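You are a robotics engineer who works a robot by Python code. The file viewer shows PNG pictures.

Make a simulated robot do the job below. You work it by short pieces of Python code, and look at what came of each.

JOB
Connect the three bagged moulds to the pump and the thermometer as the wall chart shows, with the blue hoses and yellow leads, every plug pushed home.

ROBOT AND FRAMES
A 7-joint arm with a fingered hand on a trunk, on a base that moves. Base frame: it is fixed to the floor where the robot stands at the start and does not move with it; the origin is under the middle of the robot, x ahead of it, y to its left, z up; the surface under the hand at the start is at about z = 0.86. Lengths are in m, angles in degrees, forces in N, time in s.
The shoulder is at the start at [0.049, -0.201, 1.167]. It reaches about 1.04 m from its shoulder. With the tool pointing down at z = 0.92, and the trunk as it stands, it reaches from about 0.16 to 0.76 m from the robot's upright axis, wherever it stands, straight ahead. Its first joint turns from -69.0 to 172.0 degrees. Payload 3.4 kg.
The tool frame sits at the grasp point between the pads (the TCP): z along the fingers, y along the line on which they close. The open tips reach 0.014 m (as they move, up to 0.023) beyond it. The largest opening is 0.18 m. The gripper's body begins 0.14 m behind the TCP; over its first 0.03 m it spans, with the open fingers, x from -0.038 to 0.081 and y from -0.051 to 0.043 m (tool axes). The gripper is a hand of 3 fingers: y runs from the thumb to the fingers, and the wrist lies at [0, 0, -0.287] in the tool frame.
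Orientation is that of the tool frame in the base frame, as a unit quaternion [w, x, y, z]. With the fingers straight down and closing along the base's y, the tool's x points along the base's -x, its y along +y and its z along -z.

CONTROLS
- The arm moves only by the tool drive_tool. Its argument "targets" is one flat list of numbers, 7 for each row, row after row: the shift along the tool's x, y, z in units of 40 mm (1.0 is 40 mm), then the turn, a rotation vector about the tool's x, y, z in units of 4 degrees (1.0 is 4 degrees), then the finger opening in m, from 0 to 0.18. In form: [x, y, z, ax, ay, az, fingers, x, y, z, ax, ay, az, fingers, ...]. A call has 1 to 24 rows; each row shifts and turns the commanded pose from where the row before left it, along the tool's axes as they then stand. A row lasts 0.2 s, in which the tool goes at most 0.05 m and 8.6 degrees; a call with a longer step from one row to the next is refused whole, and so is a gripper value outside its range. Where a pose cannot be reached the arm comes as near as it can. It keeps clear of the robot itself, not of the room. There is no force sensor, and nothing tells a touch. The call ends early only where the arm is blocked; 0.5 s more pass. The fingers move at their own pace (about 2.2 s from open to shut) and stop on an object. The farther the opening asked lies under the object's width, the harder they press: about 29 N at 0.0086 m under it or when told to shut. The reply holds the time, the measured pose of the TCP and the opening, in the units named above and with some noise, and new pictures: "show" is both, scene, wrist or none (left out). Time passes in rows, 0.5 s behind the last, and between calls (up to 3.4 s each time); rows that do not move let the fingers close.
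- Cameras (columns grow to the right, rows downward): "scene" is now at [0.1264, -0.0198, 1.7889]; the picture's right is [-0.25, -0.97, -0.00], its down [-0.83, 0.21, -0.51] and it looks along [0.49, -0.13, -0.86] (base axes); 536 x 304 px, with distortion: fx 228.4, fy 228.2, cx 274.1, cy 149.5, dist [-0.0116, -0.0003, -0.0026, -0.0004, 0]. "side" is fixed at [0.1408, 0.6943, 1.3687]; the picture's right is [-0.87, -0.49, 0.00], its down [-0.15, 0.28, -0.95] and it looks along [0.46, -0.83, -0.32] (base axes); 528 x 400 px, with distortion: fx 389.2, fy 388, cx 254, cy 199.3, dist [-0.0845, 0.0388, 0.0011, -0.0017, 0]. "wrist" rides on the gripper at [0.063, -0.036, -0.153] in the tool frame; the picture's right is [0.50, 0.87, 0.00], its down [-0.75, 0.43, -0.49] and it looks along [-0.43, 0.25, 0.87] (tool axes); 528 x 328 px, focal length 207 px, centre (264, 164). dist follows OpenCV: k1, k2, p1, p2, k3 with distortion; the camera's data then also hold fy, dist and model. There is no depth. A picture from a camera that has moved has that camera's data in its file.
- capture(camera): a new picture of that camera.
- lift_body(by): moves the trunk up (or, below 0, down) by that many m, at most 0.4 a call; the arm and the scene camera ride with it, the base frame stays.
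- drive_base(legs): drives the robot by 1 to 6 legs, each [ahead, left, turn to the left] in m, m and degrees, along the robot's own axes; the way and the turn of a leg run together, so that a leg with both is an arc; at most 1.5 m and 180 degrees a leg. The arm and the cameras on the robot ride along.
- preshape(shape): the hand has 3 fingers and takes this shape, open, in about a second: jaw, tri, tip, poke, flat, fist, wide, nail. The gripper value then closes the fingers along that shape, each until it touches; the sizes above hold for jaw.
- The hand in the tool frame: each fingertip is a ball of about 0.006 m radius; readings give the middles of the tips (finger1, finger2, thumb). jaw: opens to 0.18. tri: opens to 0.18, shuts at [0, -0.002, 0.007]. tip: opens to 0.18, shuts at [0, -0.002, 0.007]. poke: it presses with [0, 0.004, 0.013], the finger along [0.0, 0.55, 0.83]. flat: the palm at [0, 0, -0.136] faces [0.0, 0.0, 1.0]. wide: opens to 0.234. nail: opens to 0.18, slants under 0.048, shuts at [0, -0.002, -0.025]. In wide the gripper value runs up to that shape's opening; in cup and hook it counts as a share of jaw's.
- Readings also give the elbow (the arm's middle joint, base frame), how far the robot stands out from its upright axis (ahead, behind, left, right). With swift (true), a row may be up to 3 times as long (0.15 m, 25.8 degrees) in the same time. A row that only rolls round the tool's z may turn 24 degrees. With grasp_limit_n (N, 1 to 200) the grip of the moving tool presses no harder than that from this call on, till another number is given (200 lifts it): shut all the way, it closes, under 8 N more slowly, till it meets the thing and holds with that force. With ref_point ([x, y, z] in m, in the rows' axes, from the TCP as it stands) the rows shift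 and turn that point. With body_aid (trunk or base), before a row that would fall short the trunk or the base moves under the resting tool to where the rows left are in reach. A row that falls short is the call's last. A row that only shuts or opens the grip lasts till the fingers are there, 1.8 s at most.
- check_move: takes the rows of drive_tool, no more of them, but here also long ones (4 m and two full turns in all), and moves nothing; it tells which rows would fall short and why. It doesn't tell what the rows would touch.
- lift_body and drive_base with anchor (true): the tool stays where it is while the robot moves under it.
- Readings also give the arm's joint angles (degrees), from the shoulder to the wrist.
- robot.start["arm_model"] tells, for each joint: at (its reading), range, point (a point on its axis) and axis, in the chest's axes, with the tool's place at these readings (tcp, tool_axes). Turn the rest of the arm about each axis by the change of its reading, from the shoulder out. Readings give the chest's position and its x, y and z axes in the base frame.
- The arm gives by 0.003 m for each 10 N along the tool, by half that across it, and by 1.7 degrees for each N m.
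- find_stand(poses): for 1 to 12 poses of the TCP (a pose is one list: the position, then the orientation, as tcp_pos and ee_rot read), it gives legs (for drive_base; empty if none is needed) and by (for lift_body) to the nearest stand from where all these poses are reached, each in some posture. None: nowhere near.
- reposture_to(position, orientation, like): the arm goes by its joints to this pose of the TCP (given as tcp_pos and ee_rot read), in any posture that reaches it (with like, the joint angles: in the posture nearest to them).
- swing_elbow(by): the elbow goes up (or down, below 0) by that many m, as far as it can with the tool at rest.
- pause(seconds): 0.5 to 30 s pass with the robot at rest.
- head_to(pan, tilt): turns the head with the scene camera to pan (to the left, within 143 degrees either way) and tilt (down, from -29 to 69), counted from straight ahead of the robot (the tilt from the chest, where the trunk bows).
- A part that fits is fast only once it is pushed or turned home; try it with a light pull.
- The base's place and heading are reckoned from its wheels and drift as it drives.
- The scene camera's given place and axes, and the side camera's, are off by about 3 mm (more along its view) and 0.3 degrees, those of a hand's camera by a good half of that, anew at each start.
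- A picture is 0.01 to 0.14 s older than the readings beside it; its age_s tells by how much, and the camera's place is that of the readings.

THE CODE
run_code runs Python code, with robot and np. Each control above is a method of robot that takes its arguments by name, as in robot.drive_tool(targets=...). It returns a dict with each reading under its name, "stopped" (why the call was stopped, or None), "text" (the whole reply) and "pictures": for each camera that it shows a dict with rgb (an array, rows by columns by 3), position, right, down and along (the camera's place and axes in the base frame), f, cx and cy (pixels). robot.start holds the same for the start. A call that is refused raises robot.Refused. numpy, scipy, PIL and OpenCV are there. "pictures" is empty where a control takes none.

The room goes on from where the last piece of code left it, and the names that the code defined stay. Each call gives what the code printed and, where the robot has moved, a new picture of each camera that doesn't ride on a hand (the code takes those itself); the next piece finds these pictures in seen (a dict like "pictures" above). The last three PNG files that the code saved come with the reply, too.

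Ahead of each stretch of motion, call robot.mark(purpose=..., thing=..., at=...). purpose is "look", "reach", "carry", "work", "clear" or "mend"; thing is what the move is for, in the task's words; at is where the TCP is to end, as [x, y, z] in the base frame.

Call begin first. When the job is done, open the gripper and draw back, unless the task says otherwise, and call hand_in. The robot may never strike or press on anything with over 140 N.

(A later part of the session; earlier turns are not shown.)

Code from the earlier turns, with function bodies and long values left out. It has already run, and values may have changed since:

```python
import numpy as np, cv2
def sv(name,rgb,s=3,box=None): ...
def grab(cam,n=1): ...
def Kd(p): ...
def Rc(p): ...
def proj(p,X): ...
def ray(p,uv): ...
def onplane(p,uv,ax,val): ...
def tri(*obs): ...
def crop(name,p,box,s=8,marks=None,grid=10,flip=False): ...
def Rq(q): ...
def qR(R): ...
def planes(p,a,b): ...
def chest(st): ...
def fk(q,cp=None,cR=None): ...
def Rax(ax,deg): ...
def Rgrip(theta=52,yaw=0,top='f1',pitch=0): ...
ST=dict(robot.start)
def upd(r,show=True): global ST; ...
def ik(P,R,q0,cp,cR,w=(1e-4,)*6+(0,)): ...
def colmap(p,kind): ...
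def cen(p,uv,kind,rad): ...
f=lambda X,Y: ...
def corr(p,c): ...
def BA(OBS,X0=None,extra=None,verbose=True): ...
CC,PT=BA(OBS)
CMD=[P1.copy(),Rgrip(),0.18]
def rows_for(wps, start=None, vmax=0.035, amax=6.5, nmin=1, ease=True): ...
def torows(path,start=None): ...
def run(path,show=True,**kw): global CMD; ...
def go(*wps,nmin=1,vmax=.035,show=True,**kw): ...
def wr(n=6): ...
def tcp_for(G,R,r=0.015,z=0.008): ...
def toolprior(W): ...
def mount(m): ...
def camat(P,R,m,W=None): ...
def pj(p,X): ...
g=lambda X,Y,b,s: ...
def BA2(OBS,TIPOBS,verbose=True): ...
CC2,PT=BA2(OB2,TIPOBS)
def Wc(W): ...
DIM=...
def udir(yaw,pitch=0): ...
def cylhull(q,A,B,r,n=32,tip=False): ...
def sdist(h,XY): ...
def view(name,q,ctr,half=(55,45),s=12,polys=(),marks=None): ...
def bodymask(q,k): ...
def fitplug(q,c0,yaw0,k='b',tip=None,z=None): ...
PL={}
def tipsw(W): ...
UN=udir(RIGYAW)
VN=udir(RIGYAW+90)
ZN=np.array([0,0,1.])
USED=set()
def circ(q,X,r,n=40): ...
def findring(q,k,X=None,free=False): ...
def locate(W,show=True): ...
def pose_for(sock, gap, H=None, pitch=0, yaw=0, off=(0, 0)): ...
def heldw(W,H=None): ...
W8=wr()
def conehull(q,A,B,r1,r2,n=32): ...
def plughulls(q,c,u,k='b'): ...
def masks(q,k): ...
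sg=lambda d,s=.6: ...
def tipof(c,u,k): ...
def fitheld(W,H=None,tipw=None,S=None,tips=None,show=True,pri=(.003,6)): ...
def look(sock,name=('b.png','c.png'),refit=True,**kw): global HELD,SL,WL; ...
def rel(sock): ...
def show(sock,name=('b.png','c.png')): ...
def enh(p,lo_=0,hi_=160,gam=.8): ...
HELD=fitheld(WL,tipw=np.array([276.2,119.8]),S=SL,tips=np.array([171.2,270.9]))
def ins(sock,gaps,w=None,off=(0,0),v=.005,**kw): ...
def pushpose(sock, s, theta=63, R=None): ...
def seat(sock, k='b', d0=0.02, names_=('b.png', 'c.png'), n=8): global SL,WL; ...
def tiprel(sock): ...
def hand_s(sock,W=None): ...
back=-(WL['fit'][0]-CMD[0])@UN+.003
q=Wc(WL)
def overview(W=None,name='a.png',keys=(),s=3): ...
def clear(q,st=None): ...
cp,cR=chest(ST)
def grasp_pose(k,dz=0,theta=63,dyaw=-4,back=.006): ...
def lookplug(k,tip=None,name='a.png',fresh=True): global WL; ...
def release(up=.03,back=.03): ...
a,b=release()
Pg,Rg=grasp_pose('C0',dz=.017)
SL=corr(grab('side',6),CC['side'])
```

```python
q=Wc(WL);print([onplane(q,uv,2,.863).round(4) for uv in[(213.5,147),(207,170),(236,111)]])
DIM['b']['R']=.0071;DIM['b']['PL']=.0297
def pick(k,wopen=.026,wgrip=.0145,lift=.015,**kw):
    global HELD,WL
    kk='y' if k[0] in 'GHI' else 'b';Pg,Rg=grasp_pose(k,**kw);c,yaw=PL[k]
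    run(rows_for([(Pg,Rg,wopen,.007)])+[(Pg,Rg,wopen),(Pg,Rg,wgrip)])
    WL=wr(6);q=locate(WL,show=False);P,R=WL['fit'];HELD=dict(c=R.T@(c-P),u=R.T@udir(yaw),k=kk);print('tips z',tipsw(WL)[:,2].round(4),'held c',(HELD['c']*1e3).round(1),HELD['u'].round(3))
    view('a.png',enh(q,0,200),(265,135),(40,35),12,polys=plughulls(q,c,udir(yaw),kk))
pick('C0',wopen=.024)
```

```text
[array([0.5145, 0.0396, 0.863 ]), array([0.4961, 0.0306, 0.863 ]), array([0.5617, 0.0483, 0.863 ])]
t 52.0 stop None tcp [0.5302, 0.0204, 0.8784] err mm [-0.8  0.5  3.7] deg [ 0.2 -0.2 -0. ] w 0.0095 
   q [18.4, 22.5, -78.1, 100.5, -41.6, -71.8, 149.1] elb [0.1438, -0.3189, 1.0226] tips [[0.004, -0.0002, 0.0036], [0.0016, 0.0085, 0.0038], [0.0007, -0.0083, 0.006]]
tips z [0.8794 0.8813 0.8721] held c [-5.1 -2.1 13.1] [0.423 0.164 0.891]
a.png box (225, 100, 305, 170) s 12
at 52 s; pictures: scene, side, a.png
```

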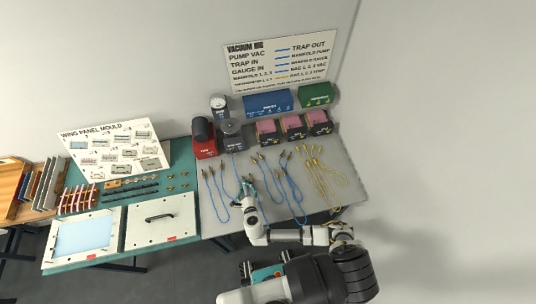

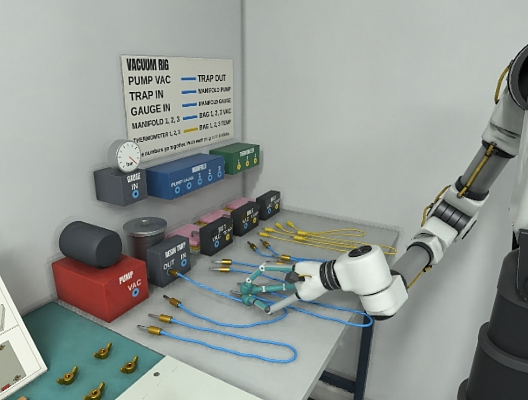

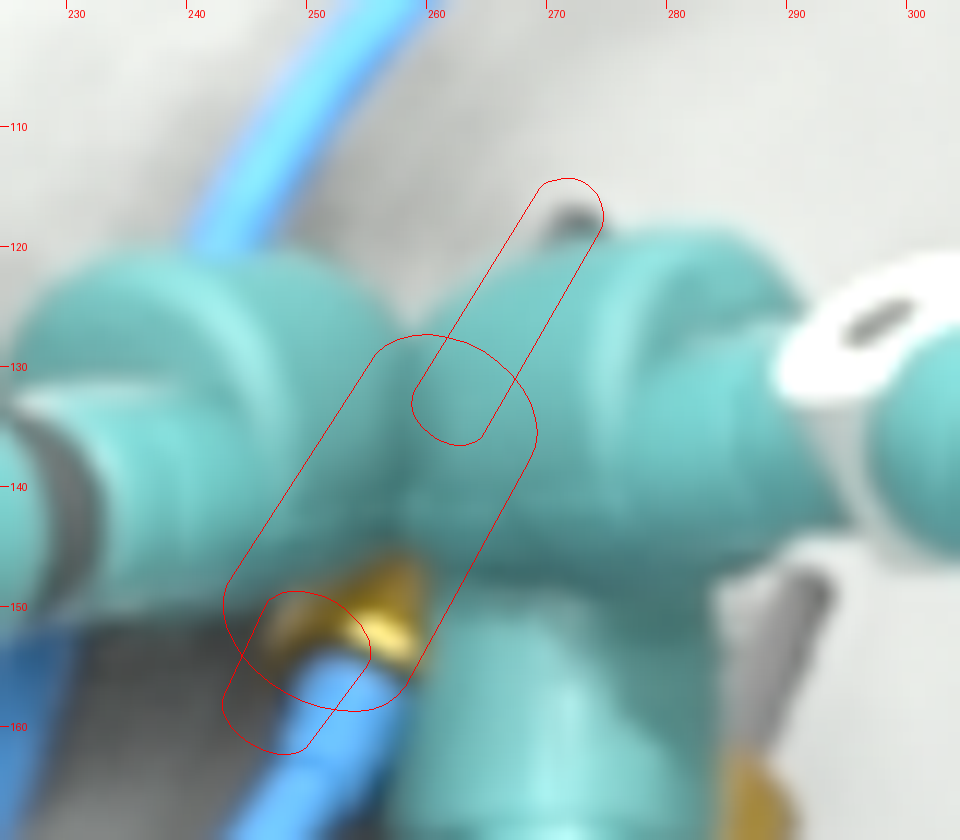

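```python
tgt=CMD[0]+[.075,-.002,.002]
robot.mark(purpose='mend',thing='blue hose plug for TRAP IN',at=tgt.tolist())
go((CMD[0]+[.006,0,.002],CMD[1],CMD[2],.008),(tgt,CMD[1],CMD[2],.014))
run([(CMD[0]+[0,0,.001],CMD[1],.026)])
PL['C0']=(PL['C0'][0]+[.075,-.002,0],PL['C0'][1]);lookplug('C0')
overview(name='b.png',keys=['C0'])
```

```text
t 54.2 stop None tcp [0.6042, 0.018, 0.8771] err mm [-1.8  0.1  0.4] deg [ 0.2  0.  -0.1] w 0.0069 
   q [24.5, 20.3, -75.5, 92.8, -35.6, -65.9, 148.3] elb [0.181, -0.3049, 1.0349] tips [[0.0068, 0.004, 0.006], [-0.0078, 0.0042, 0.0065], [-0.0001, -0.0084, 0.0075]]
t 55.1 stop None tcp [0.606, 0.0191, 0.8787] err mm [-0.   1.2  1. ] deg [0.1 0.  0. ] w 0.026 
   q [24.6, 20.2, -75.5, 92.9, -35.5, -66.0, 148.1] elb [0.181, -0.3049, 1.0349] tips [[0.0161, 0.0099, 0.0071], [-0.0163, 0.0101, 0.0074], [0.0006, -0.0188, 0.0066]]
C0 (array([ 0.5915, -0.0044,  0.8671]), np.float64(5.90622473925925)) moved mm [-23.2 -23.6  -0.1]
a.png box (208, 132, 318, 216) s 11
b.png box (0, 0, 528, 328) s 3
at 55 s; pictures: scene, side, a.png, b.png
```

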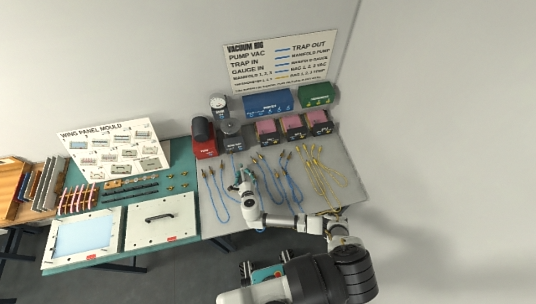

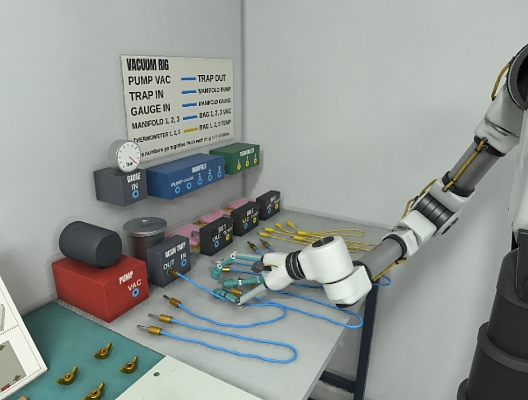

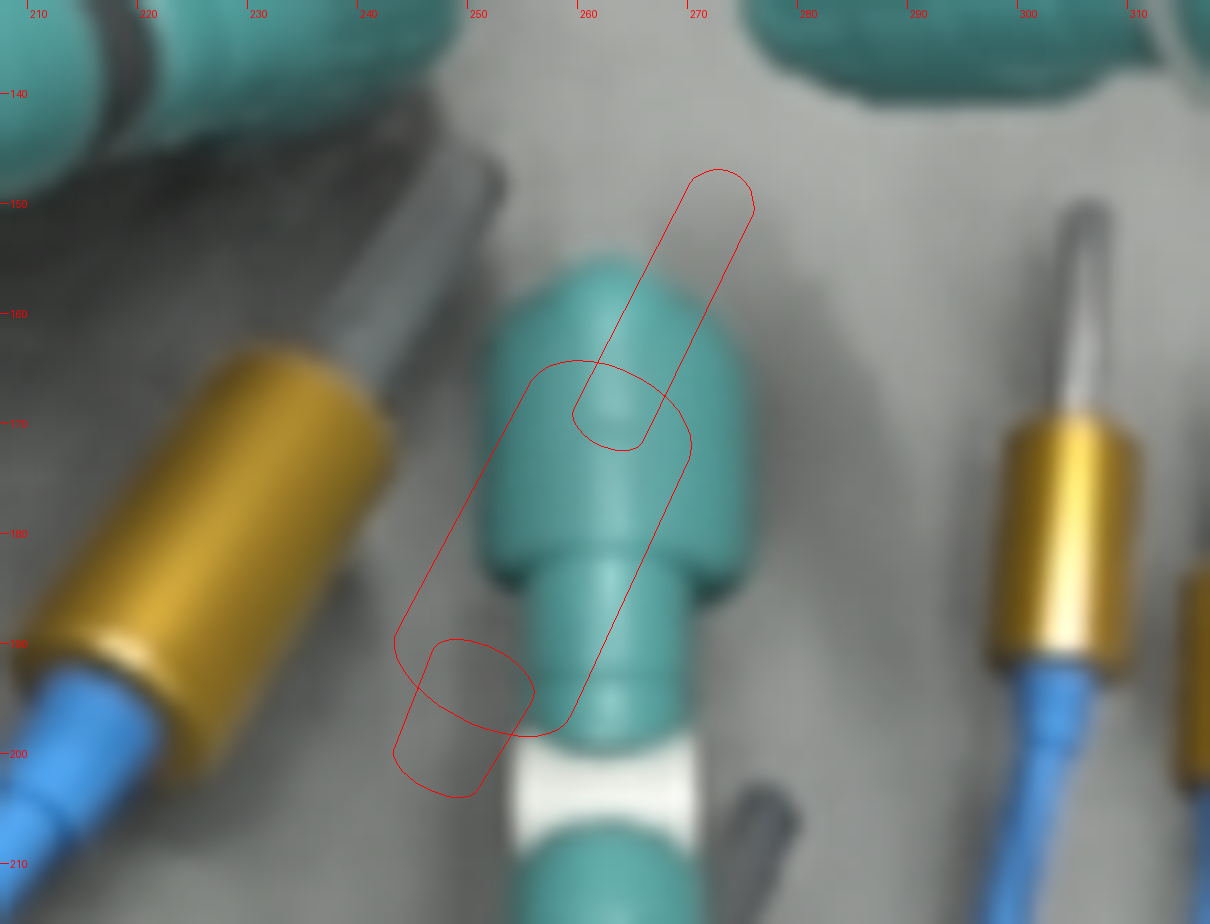

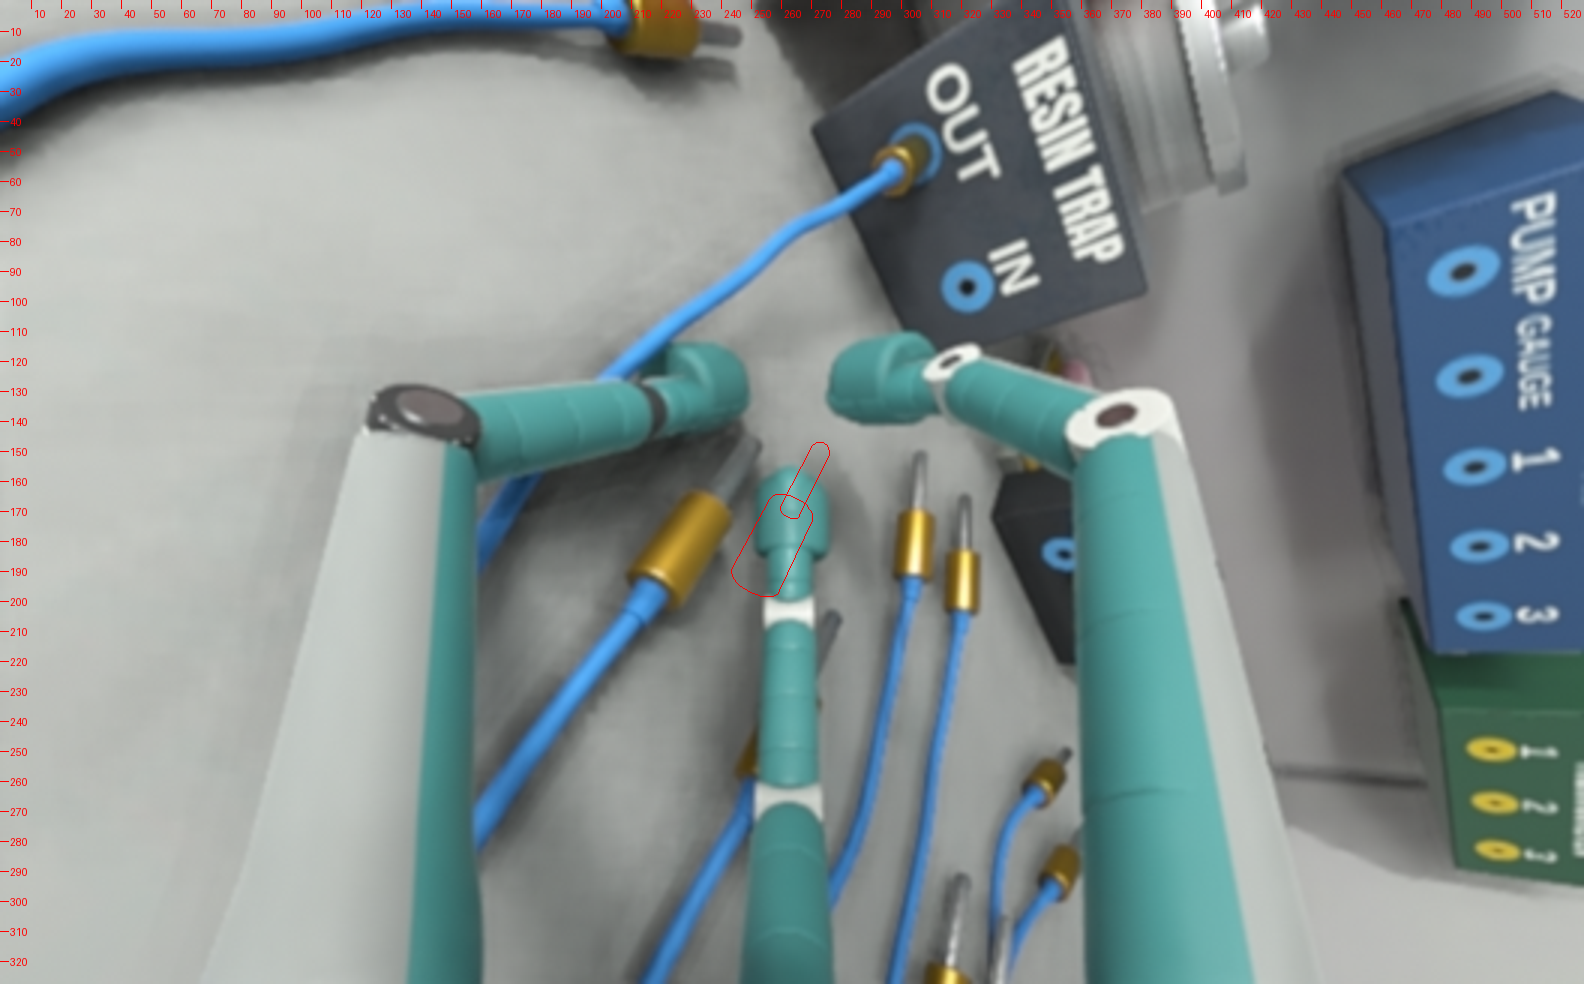

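```python
q=Wc(WL)
def seed(k,uv,yaw,W=None,tip=None):
    kk='y' if k[0] in 'GHI' else 'b';q=Wc(W or WL);PL[k]=fitplug(q,onplane(q,uv,2,.86+DIM[kk]['R']),yaw,k=kk,tip=tip);print(k,PL[k])
seed('C0',(226,182),4,tip=np.array([251.5,145]));seed('D0',(304,181),27);seed('D1',(320,193),27)
print('C1 tip',onplane(q,(277.5,203.5),2,.867),'rear',onplane(q,(252,260),2,.867))
hose=np.array([onplane(q,uv,2,z) for uv,z in[((162,185),.863),((174,161),.864),((202,123),.868),((240,96),.876)]]);print(hose)
def links(P,R,w=.024):
    r=w/2+.006;out=[]
    for d in (np.array([0,-1.,0]),np.array([-.866,.5,0])):
        a=d*r+[0,0,.007];b=d*(r+.019)+[0,0,-.026];c_=d*(r*.5+.047)+[0,0,-.072]
        out.append(np.array([P+R@(a+(b-a)*t) for t in np.linspace(0,1,4)]+[P+R@(b+(c_-b)*t) for t in(.33,.66,1)]))
    return out
for L in links(*grasp_pose('C0',dyaw=0)): print(L)
view('a.png',q,(235,170),(55,42),11,polys=plughulls(q,PL['C0'][0],udir(PL['C0'][1])))
```

```text
C0 (array([0.5663, 0.0178, 0.8671]), np.float64(4.301403233271207))
D0 (array([ 0.6526, -0.0612,  0.8671]), np.float64(26.561338297749742))
D1 (array([ 0.6707, -0.0988,  0.8671]), np.float64(25.811888351597236))
C1 tip [ 0.5967 -0.0375  0.867 ] rear [ 0.5413 -0.0392  0.867 ]
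[[0.5325 0.0469 0.863 ]
 [0.5471 0.0528 0.864 ]
 [0.5785 0.0604 0.868 ]
 [0.6191 0.0596 0.876 ]]
[[0.5585 0.0323 0.8635]
 [0.5469 0.0369 0.8657]
 [0.5353 0.0415 0.8679]
 [0.5237 0.0461 0.87  ]
 [0.5084 0.0504 0.8741]
 [0.4931 0.0547 0.8782]
 [0.4773 0.0591 0.8825]]
[[ 0.5609  0.0012  0.8635]
 [ 0.5501 -0.0051  0.8657]
 [ 0.5393 -0.0115  0.8679]
 [ 0.5285 -0.0178  0.87  ]
 [ 0.514  -0.0243  0.8741]
 [ 0.4995 -0.0308  0.8782]
 [ 0.4846 -0.0376  0.8825]]
a.png box (180, 128, 290, 212) s 11
at 55 s; pictures: a.png
```

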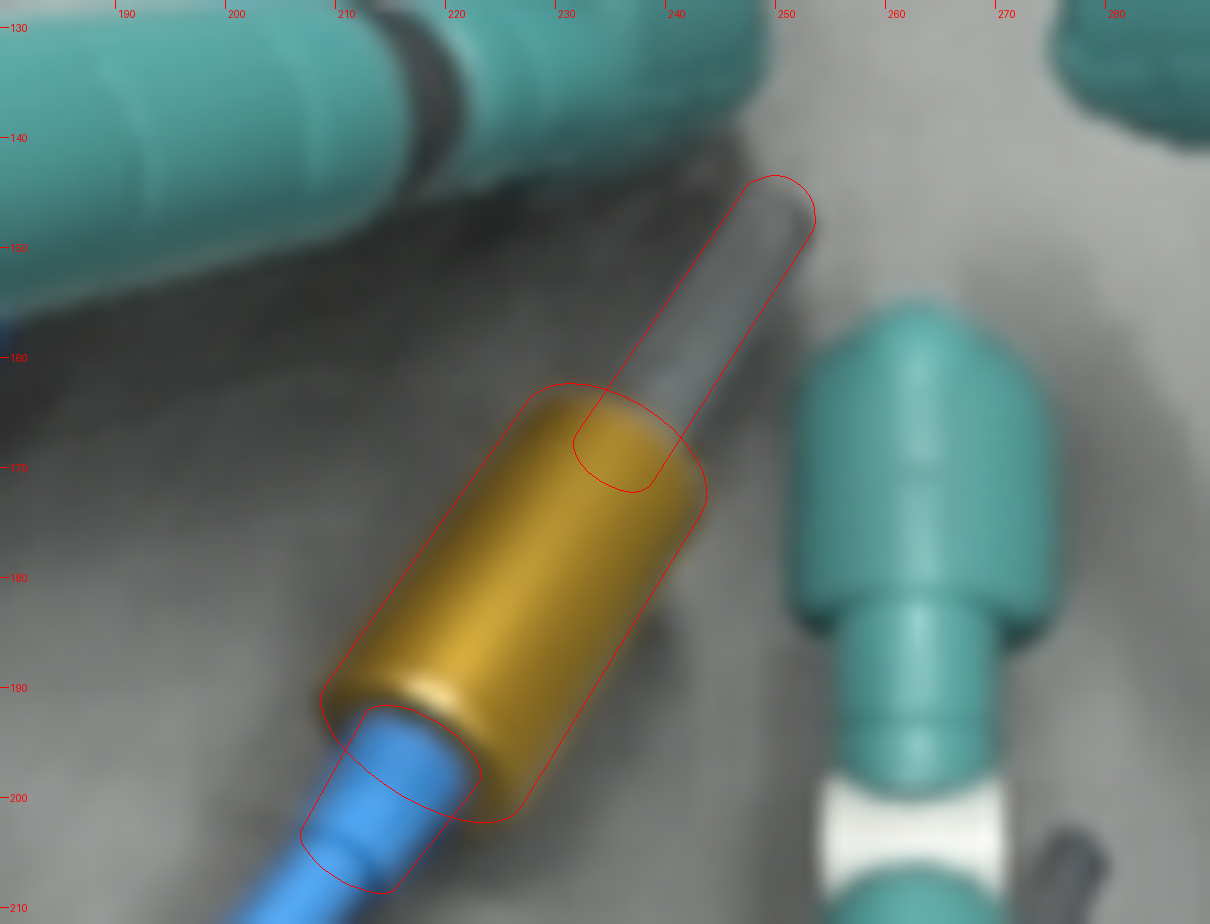

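```python
def pick(k,wopen=.025,wgrip=.0145,lim=12,pre=(),**kw):
    global HELD,WL
    kk='y' if k[0] in 'GHI' else 'b';Pg,Rg=grasp_pose(k,**kw);c,yaw=PL[k]
    r=run(rows_for(list(pre)+[(Pg,Rg,wopen,.007)]),grasp_limit_n=lim)
    if r['tcp_pos'][2]-Pg[2]>.0033: print('hand stands high');lookplug(k);return False
    run([(Pg,Rg,wgrip)])
    WL=wr(6);q=locate(WL,show=False);P,R=WL['fit'];HELD=dict(c=R.T@(c-P),u=R.T@udir(yaw),k=kk);t=tipsw(WL)
    print('tips z',t[:,2].round(4),'sep',round(np.linalg.norm(t[1]-t[2])*1e3,1),'held c',(HELD['c']*1e3).round(1),HELD['u'].round(3))
    view('a.png',enh(q,0,200),(265,135),(40,35),12,polys=plughulls(q,c,udir(yaw),kk))
    return max(t[1,2],t[2,2])<.8712
Pg,Rg=grasp_pose('C0',dyaw=0)
robot.mark(purpose='mend',thing='blue hose plug for TRAP IN',at=Pg.tolist())
print(pick('C0',dyaw=0,pre=[(Pg+[.022,.001,.007],Rg,.025,.012),(Pg+[.004,0,.005],Rg,.025,.012)]))
```

```text
t 57.2 stop None tcp [0.5582, 0.0161, 0.8775] err mm [ 0.6 -0.5  2.8] deg [ 0.1 -0.2 -0.1] w 0.0249 
   q [20.8, 23.9, -77.3, 99.3, -38.9, -67.1, 148.3] elb [0.1569, -0.3253, 1.0313] tips [[0.0161, 0.0099, 0.0071], [-0.0149, 0.011, 0.0066], [0.0001, -0.0175, 0.0071]]
t 58.1 stop None tcp [0.5575, 0.0163, 0.874] err mm [-0.1 -0.3 -0.7] deg [ 0.1 -0.1 -0.1] w 0.016 
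   q [20.7, 23.9, -77.3, 99.2, -38.8, -67.1, 148.3] elb [0.1545, -0.3291, 1.0315] tips [[0.0057, 0.0028, 0.0054], [-0.0092, 0.009, 0.0071], [0.0001, -0.0124, 0.0052]]
tips z [0.8783 0.8687 0.8673] sep 23.4 held c [-2.9 -1.3 11.5] [0.392 0.227 0.891]
a.png box (225, 100, 305, 170) s 12
True
at 58 s; pictures: scene, side, a.png
```

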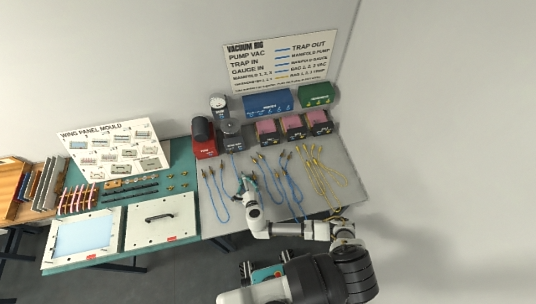

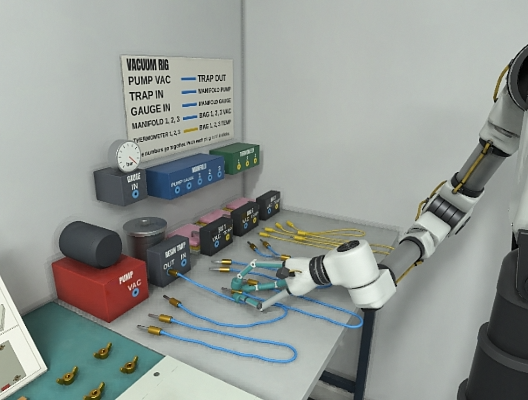

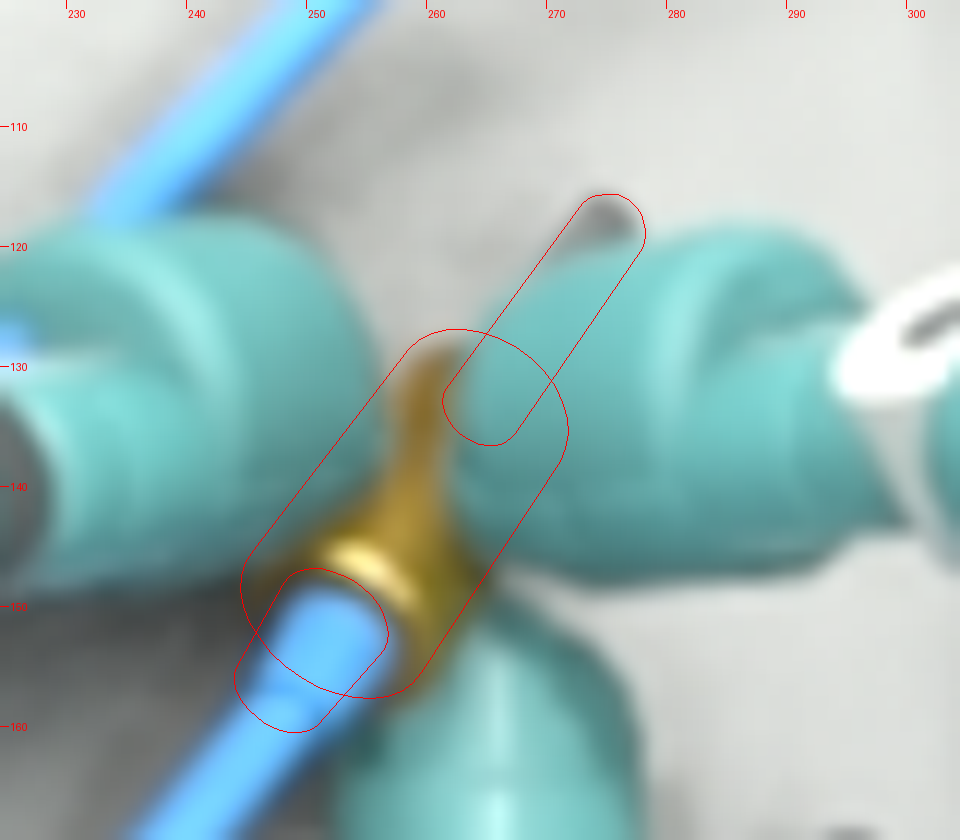

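```python
def held_ok():
    t=np.array(ST['fingertips']);s=np.linalg.norm(t[1]-t[2]);return s>(.021 if HELD['k']=='b' else .0175)
def carry(sock,via=(),gap=.010,thing='',v=.03,lift=.014):
    Pp,Rp=pose_for(sock,gap);Pp=Pp-VN*.0006
    robot.mark(purpose='carry',thing=thing,at=Pp.tolist())
    go((CMD[0]+[0,0,lift],CMD[1],CMD[2],.006),show=False)
    if not held_ok(): print('lost',ST['fingertips']);return False
    go(*via,(Pp-UN*.015+ZN*.002,Rp,CMD[2],v),(Pp,Rp,CMD[2],.012),vmax=v)
    look(sock,pri=(.002,2.))
    view('a.png',enh(Wc(WL),0,170),(275,121),(18,15),26);return True
carry('tin',thing='blue hose plug to TRAP IN')
```

```text
t 61.3 stop None tcp [0.6726, 0.0053, 0.9027] err mm [-0.5  2.  -0.6] deg [0.3 0.2 0.3] w 0.0137 
   q [30.6, 18.2, -72.8, 88.0, -29.0, -64.6, 146.0] elb [0.2201, -0.2922, 1.0527] tips [[0.01, 0.0056, 0.0072], [-0.0118, 0.0091, 0.007], [0.0005, -0.0129, 0.008]]
rings {'mP': (0.1, 0.0, 1.0), 'mG': (0.1, -0.1, 1.0), 'm1': (0.1, 0.0, 1.01), 'm2': (0.0, -0.1, 1.01), 'm3': (-0.1, -0.1, 1.01), 't1': (0.0, -0.1, 1.09), 't2': (-0.1, 0.1, 1.09), 't3': (-0.2, -0.0, 1.08), 'b1v': (-0.1, 0.1, 1.02), 'b1t': (-0.1, 0.2, 1.1)}
fit-cmd mm [-0.2  1.6  0.2] deg [0.36 0.13 0.26]
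held dx mm [ 0.5 -0.9 -0.8] yaw,pitch [-1.5  1.6] tipdist [15.7 12.7 12.5] tool c [-3.7 -0.8 12.3] u [0.401 0.263 0.878]
tip-socket mm: along -9.8 left -0.7 up 0.5 | yaw -1.3 pitch 1.5
b.png box (228, 98, 308, 168) s 14
c.png box (165, 243, 221, 279) s 20
a.png box (257, 106, 293, 136) s 26
at 61 s; pictures: scene, side, b.png, c.png, a.png
```

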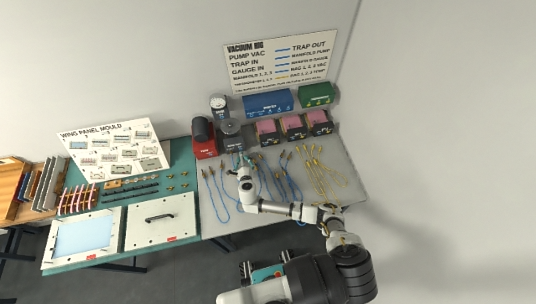

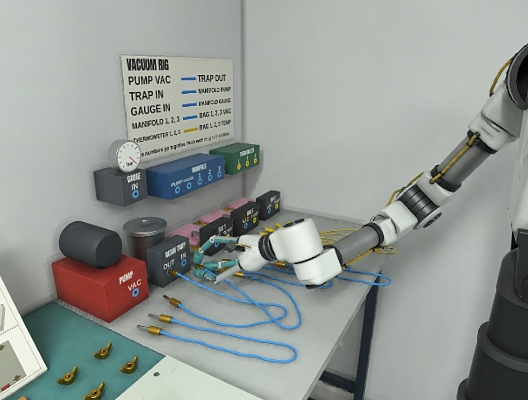

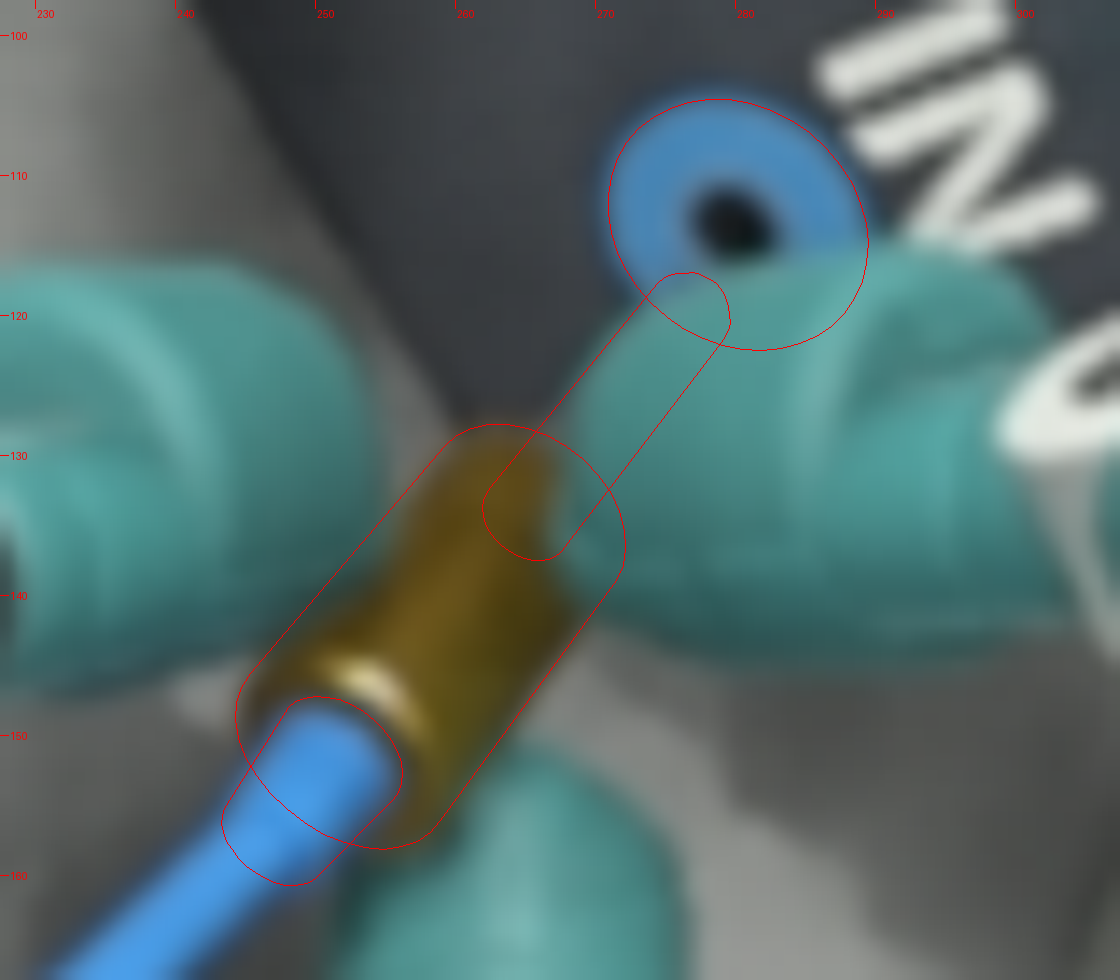

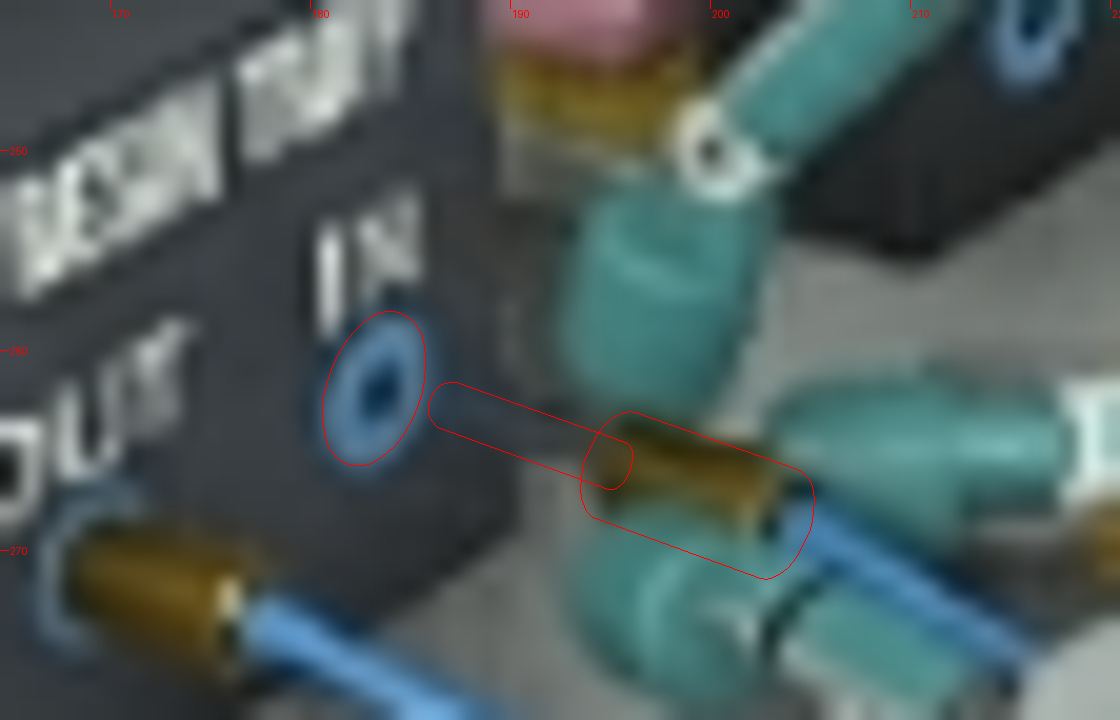

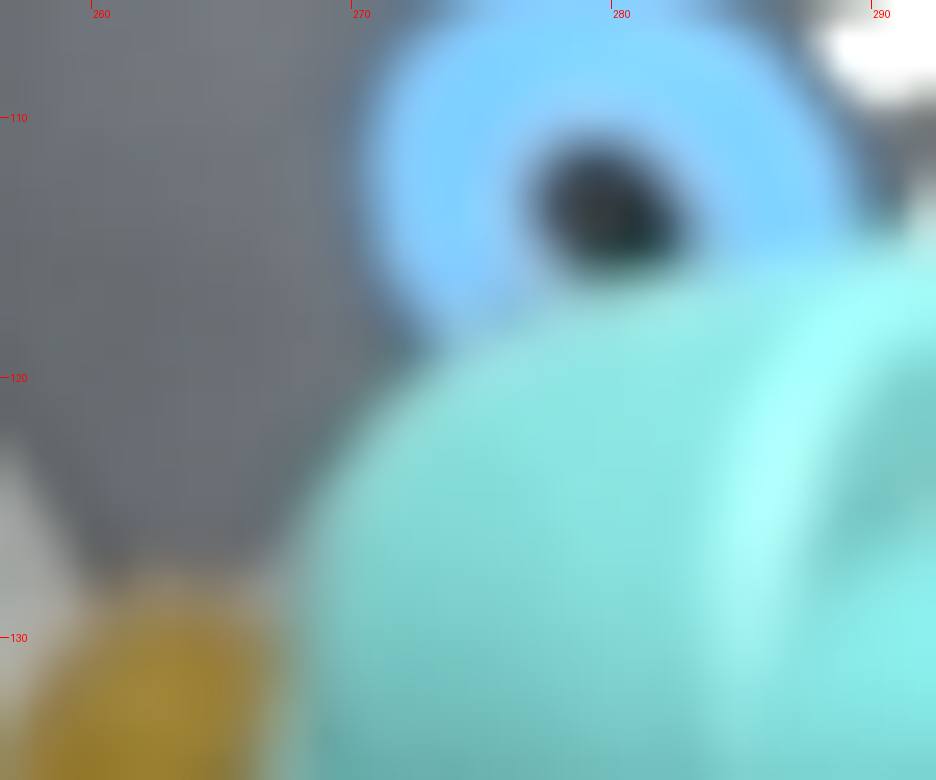

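```python
def enter(sock,depth=.009,off=(0,0),thing='',**kw):
    e=WL['fit'][0]-WL['cmd'][0];o=(off[0]-np.clip(e@VN,-.0012,.0012),off[1]-np.clip(e[2],-.001,.001)*.5)
    robot.mark(purpose='work',thing=thing,at=pose_for(sock,-DIM[HELD['k']]['PL'])[0].tolist())
    ins(sock,[.004,-depth],off=o,v=.004);USED.add(sock)
    look(sock,pri=(.004,2.5),**kw)
enter('tin',thing='blue hose plug into TRAP IN')
```

```text
t 62.9 stop None tcp [0.6912, 0.0038, 0.9043] err mm [-0.6  0.8  0.1] deg [0.3 0.1 0.3] w 0.0136 
   q [32.4, 18.0, -71.7, 86.6, -25.1, -62.1, 143.0] elb [0.2313, -0.2921, 1.0585] tips [[0.01, 0.0056, 0.0072], [-0.013, 0.0091, 0.0078], [0.0005, -0.0129, 0.008]]
rings {'mP': (0.1, 0.1, 1.0), 'mG': (0.1, -0.1, 1.0), 'm1': (0.1, -0.0, 1.02), 'm2': (0.1, -0.1, 1.01), 'm3': (-0.1, -0.2, 1.01), 't1': (-0.0, -0.1, 1.09), 't2': (-0.1, 0.1, 1.09), 't3': (-0.1, -0.0, 1.08), 'b1v': (-0.1, 0.1, 1.02), 'b1t': (-0.1, 0.1, 1.09)}
fit-cmd mm [-0.4  1.7  0.1] deg [0.31 0.07 0.28]
held dx mm [ 0.  -0.4 -0.3] yaw,pitch [-0.7  1.1] tipdist [16.1 13.  12.8] tool c [-4.2 -0.6 12.5] u [0.41  0.282 0.868]
tip-socket mm: along 8.5 left -0.1 up 0.5 | yaw -0.4 pitch 1.1
b.png box (228, 98, 308, 168) s 14
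c.png box (165, 243, 221, 279) s 20
at 63 s; pictures: scene, side, b.png, c.png
```

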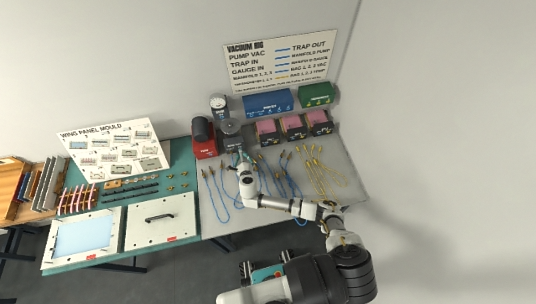

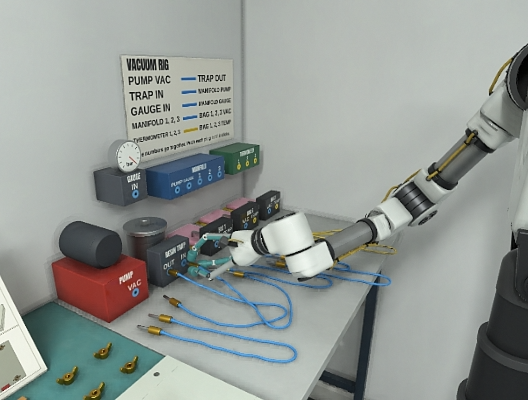

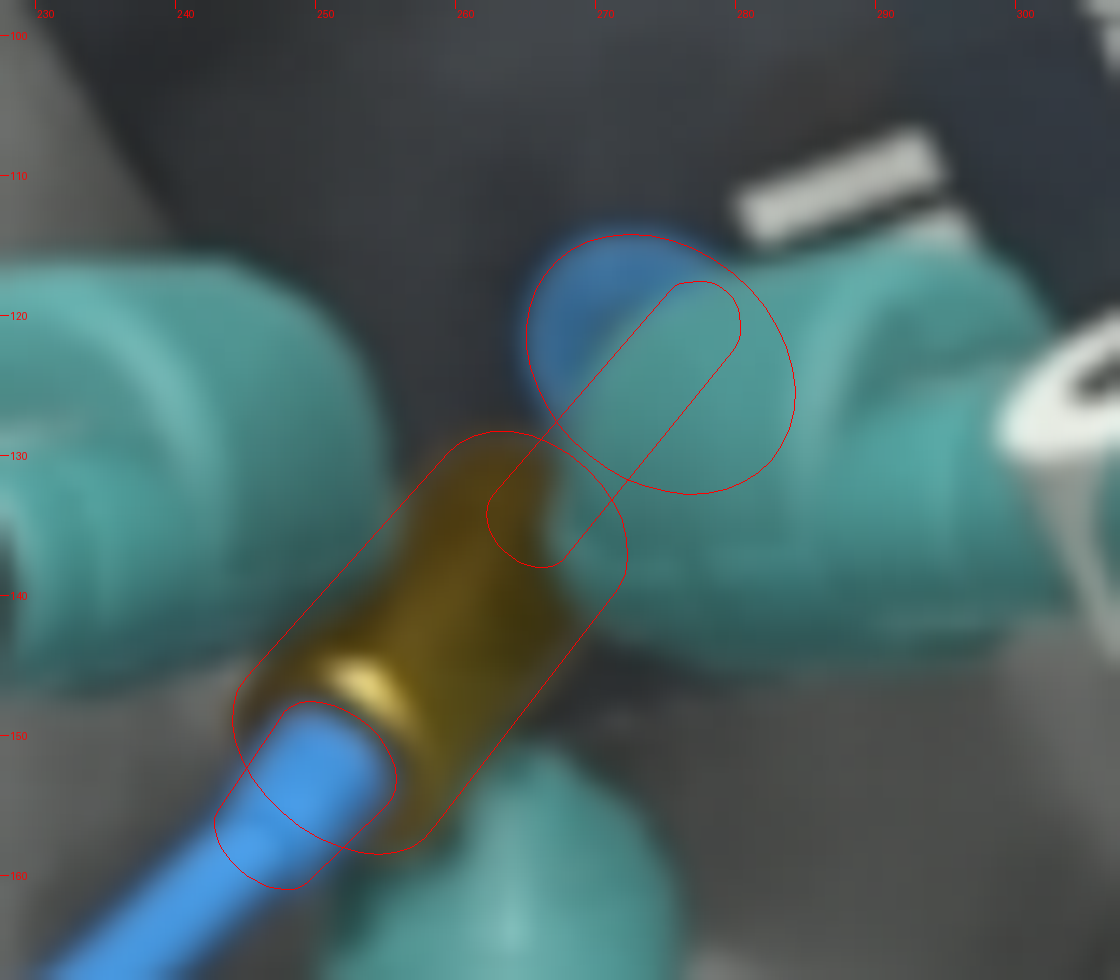

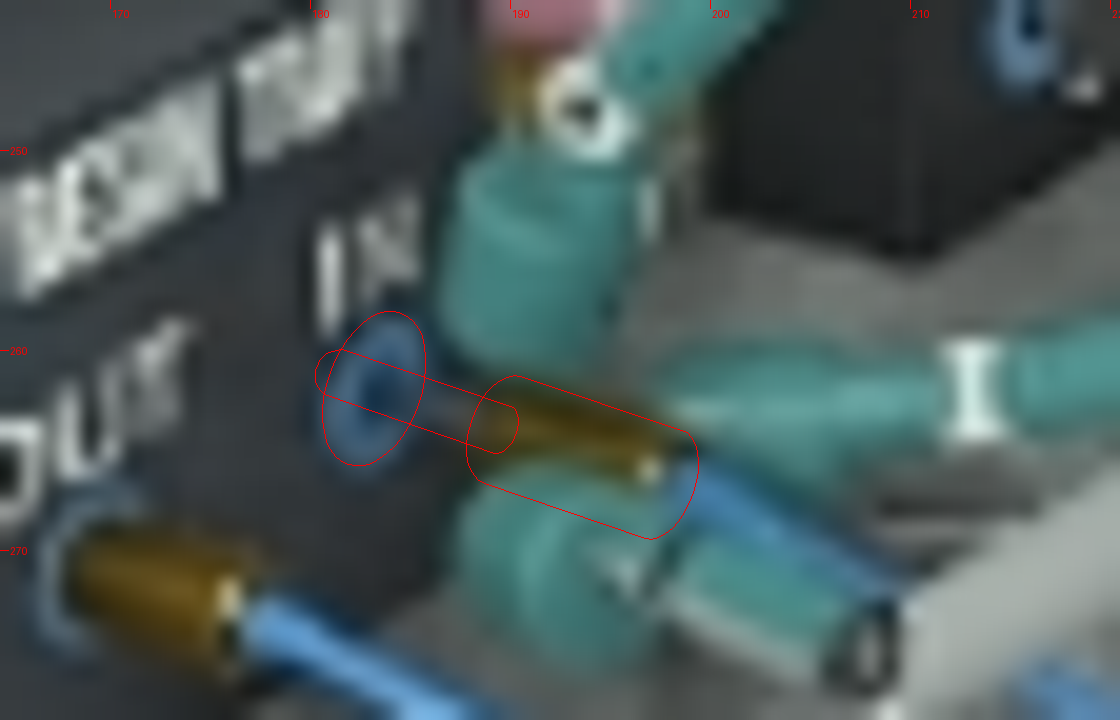

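```python
K=np.array([0,0,.007])
def axispose(sock,s,R,up=.0005,left=-.0008): return PT[sock]+UN*s+ZN*up+VN*left-R@K
def home(sock,adv=.0035,over=.0075,wfirm=.010,wfree=.021,up=.0005):
    global SHOME
    k=HELD['k'];D=DIM[k];R=CMD[1];cw,uw=heldw(WL);d=(tipof(cw,uw,k)-PT[sock])@UN;s=hand_s(sock)*1e-3
    s1=s+adv;SHOME=s1+D['PL']+.0005-min(d+adv,D.get('free',.0117))
    P1=CMD[0]+UN*adv;P2=axispose(sock,s1,R,up);P3=axispose(sock,SHOME+over,R,up)
    run([(P1,R,CMD[2]),(P1,R,CMD[2]),(P1*.7+P2*.3,R,wfree),(P2,R,wfree),(P2,R,wfree),(P2,R,wfirm)]+rows_for([(P3,R,wfirm,.005)],start=[P2,R,wfirm]),grasp_limit_n=200)
    out=seat(sock,k,d0=D['PL']);print('hand s %.1f, expected at home %.1f'%(hand_s(sock),SHOME*1e3));tiprel(sock);return out
home('tin')
```

```text
t 66.5 stop None tcp [0.7173, 0.0025, 0.9006] err mm [-3.5  0.8  1.5] deg [ 0.3 -0.   0.3] w 0.0157 
   q [34.5, 16.5, -71.5, 81.2, -24.1, -58.6, 143.6] elb [0.2403, -0.2807, 1.0635] tips [[0.0079, 0.0049, 0.0052], [-0.0112, 0.0059, 0.0071], [0.0001, -0.0114, 0.0058]]
rings {'mP': (0.2, 0.1, 1.0), 'mG': (0.2, -0.0, 1.0), 'm1': (0.0, -0.0, 1.01), 'm2': (0.0, -0.1, 1.01), 'm3': (-0.1, -0.1, 1.01), 't1': (-0.0, -0.1, 1.08), 't2': (-0.1, 0.1, 1.08), 'b1v': (-0.2, -0.0, 1.02), 'b1t': (-0.2, 0.1, 1.09)}
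fit-cmd mm [-4.1  2.2  1.8] deg [ 0.38 -0.    0.29]
depth mm wrist 30.8 side 30.2 | tips along [ -8.9 -14.5 -15.8]
b.png box (215, 106, 305, 182) s 12
c.png box (165, 243, 221, 279) s 18
hand s -11.7, expected at home -15.1
tips (along,left,up) mm
 [[ -8.9   1.1  11.3]
 [-14.5  -9.4  -3.7]
 [-15.8  11.2  -2. ]]
at 66 s; pictures: scene, side, b.png, c.png
```

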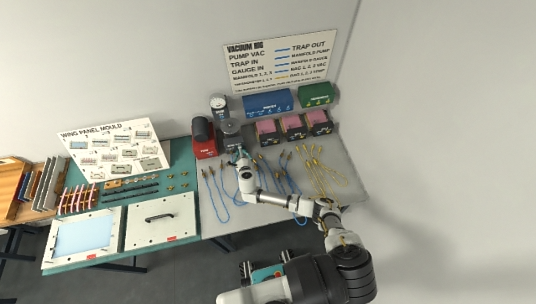

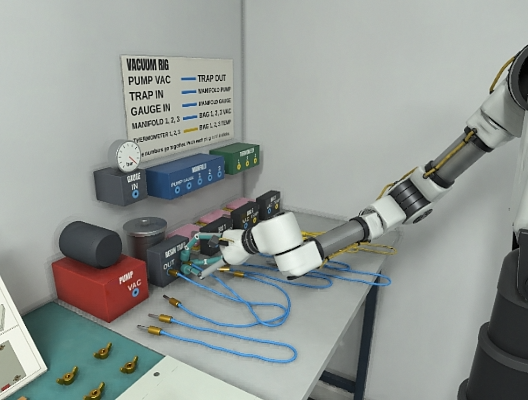

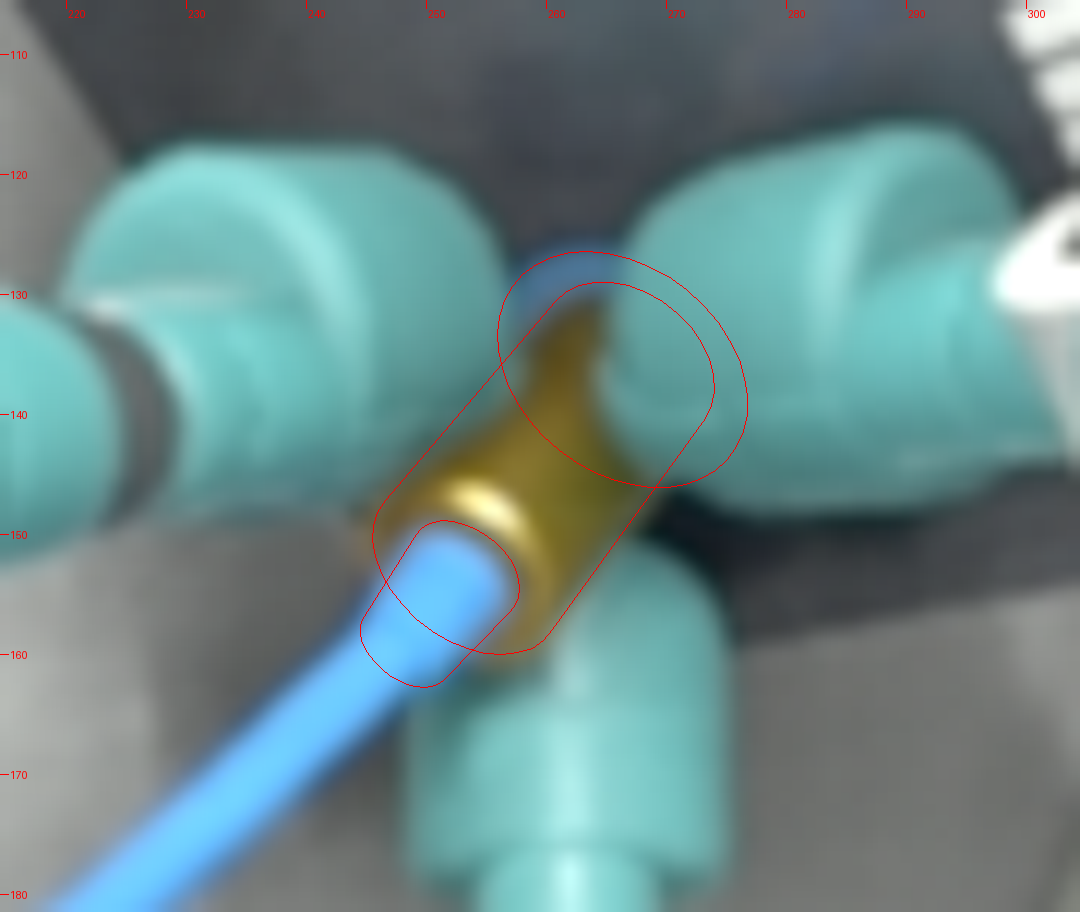

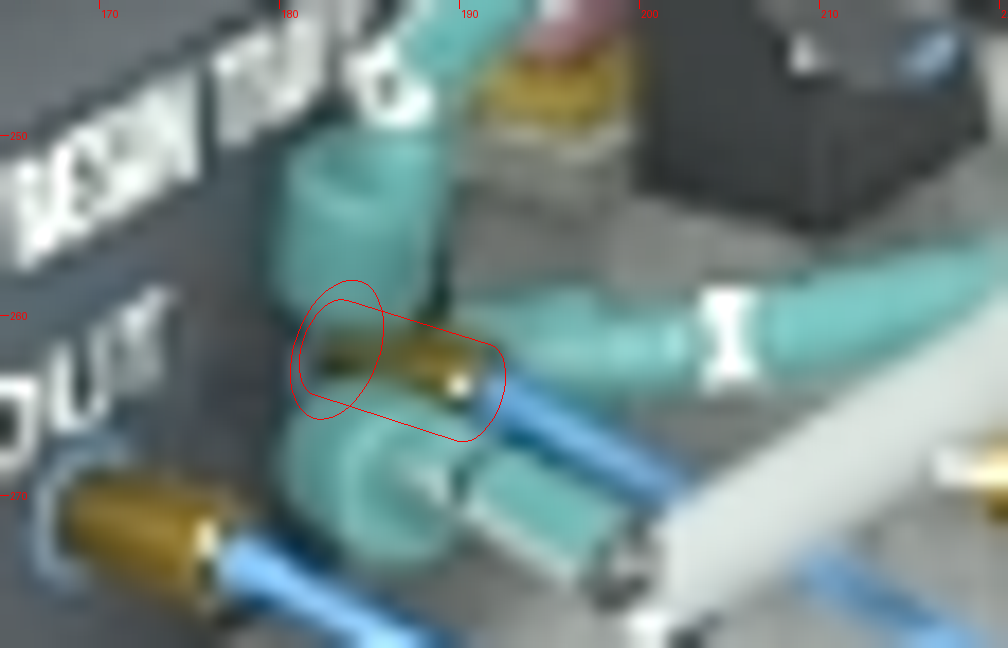

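```python
def press_pull(sock,more=.003,pull=.003):
    k=HELD['k']
    if more:
        s0=hand_s(sock);go((CMD[0]+UN*more,CMD[1],CMD[2],.002),show=False);o=seat(sock,k,d0=DIM[k]['PL'],names_=('t.png','t.png'));print('pressed: hand moved %.1f'%(hand_s(sock)-s0))
    s0=hand_s(sock);back=-(WL['fit'][0]-CMD[0])@UN+pull
    go((CMD[0]-UN*back,CMD[1],CMD[2],.005),show=False);o=seat(sock,k,d0=DIM[k]['PL']);print('pulled: hand moved %.1f'%(hand_s(sock)-s0))
press_pull('tin')
overview(name='a.png',keys=['D0','D1'])
```

```text
rings {'mP': (0.1, 0.1, 1.01), 'mG': (0.2, -0.0, 1.0), 'm1': (0.0, -0.0, 1.01), 'm2': (0.0, -0.1, 1.01), 'm3': (-0.2, -0.1, 1.01), 't1': (-0.0, -0.1, 1.08), 'b1v': (-0.2, 0.1, 1.02), 'b1t': (-0.3, 0.2, 1.09)}
fit-cmd mm [-5.9  2.3  1.9] deg [ 0.34 -0.07  0.3 ]
depth mm wrist 31.8 side 32.2 | tips along [ -7.7 -13.4 -14.6]
t.png box (215, 106, 305, 182) s 12
t.png box (165, 243, 221, 279) s 18
pressed: hand moved 1.2
rings {'mP': (0.1, 0.1, 1.0), 'mG': (0.1, -0.0, 1.0), 'm1': (-0.0, -0.1, 1.01), 'm2': (0.0, -0.1, 1.01), 'm3': (-0.1, -0.1, 1.01), 't1': (0.0, -0.1, 1.08), 't2': (-0.1, 0.1, 1.08), 'b1v': (-0.2, -0.0, 1.02), 'b1t': (-0.2, 0.1, 1.08)}
fit-cmd mm [1.6 1.8 1.4] deg [ 0.38 -0.15  0.21]
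depth mm wrist 31.5 side 30.2 | tips along [ -7.2 -14.4 -16. ]
b.png box (215, 105, 305, 181) s 12
c.png box (165, 243, 221, 279) s 18
pulled: hand moved -1.4
a.png box (0, 0, 528, 328) s 3
at 68 s; pictures: scene, side, b.png, c.png, a.png
```

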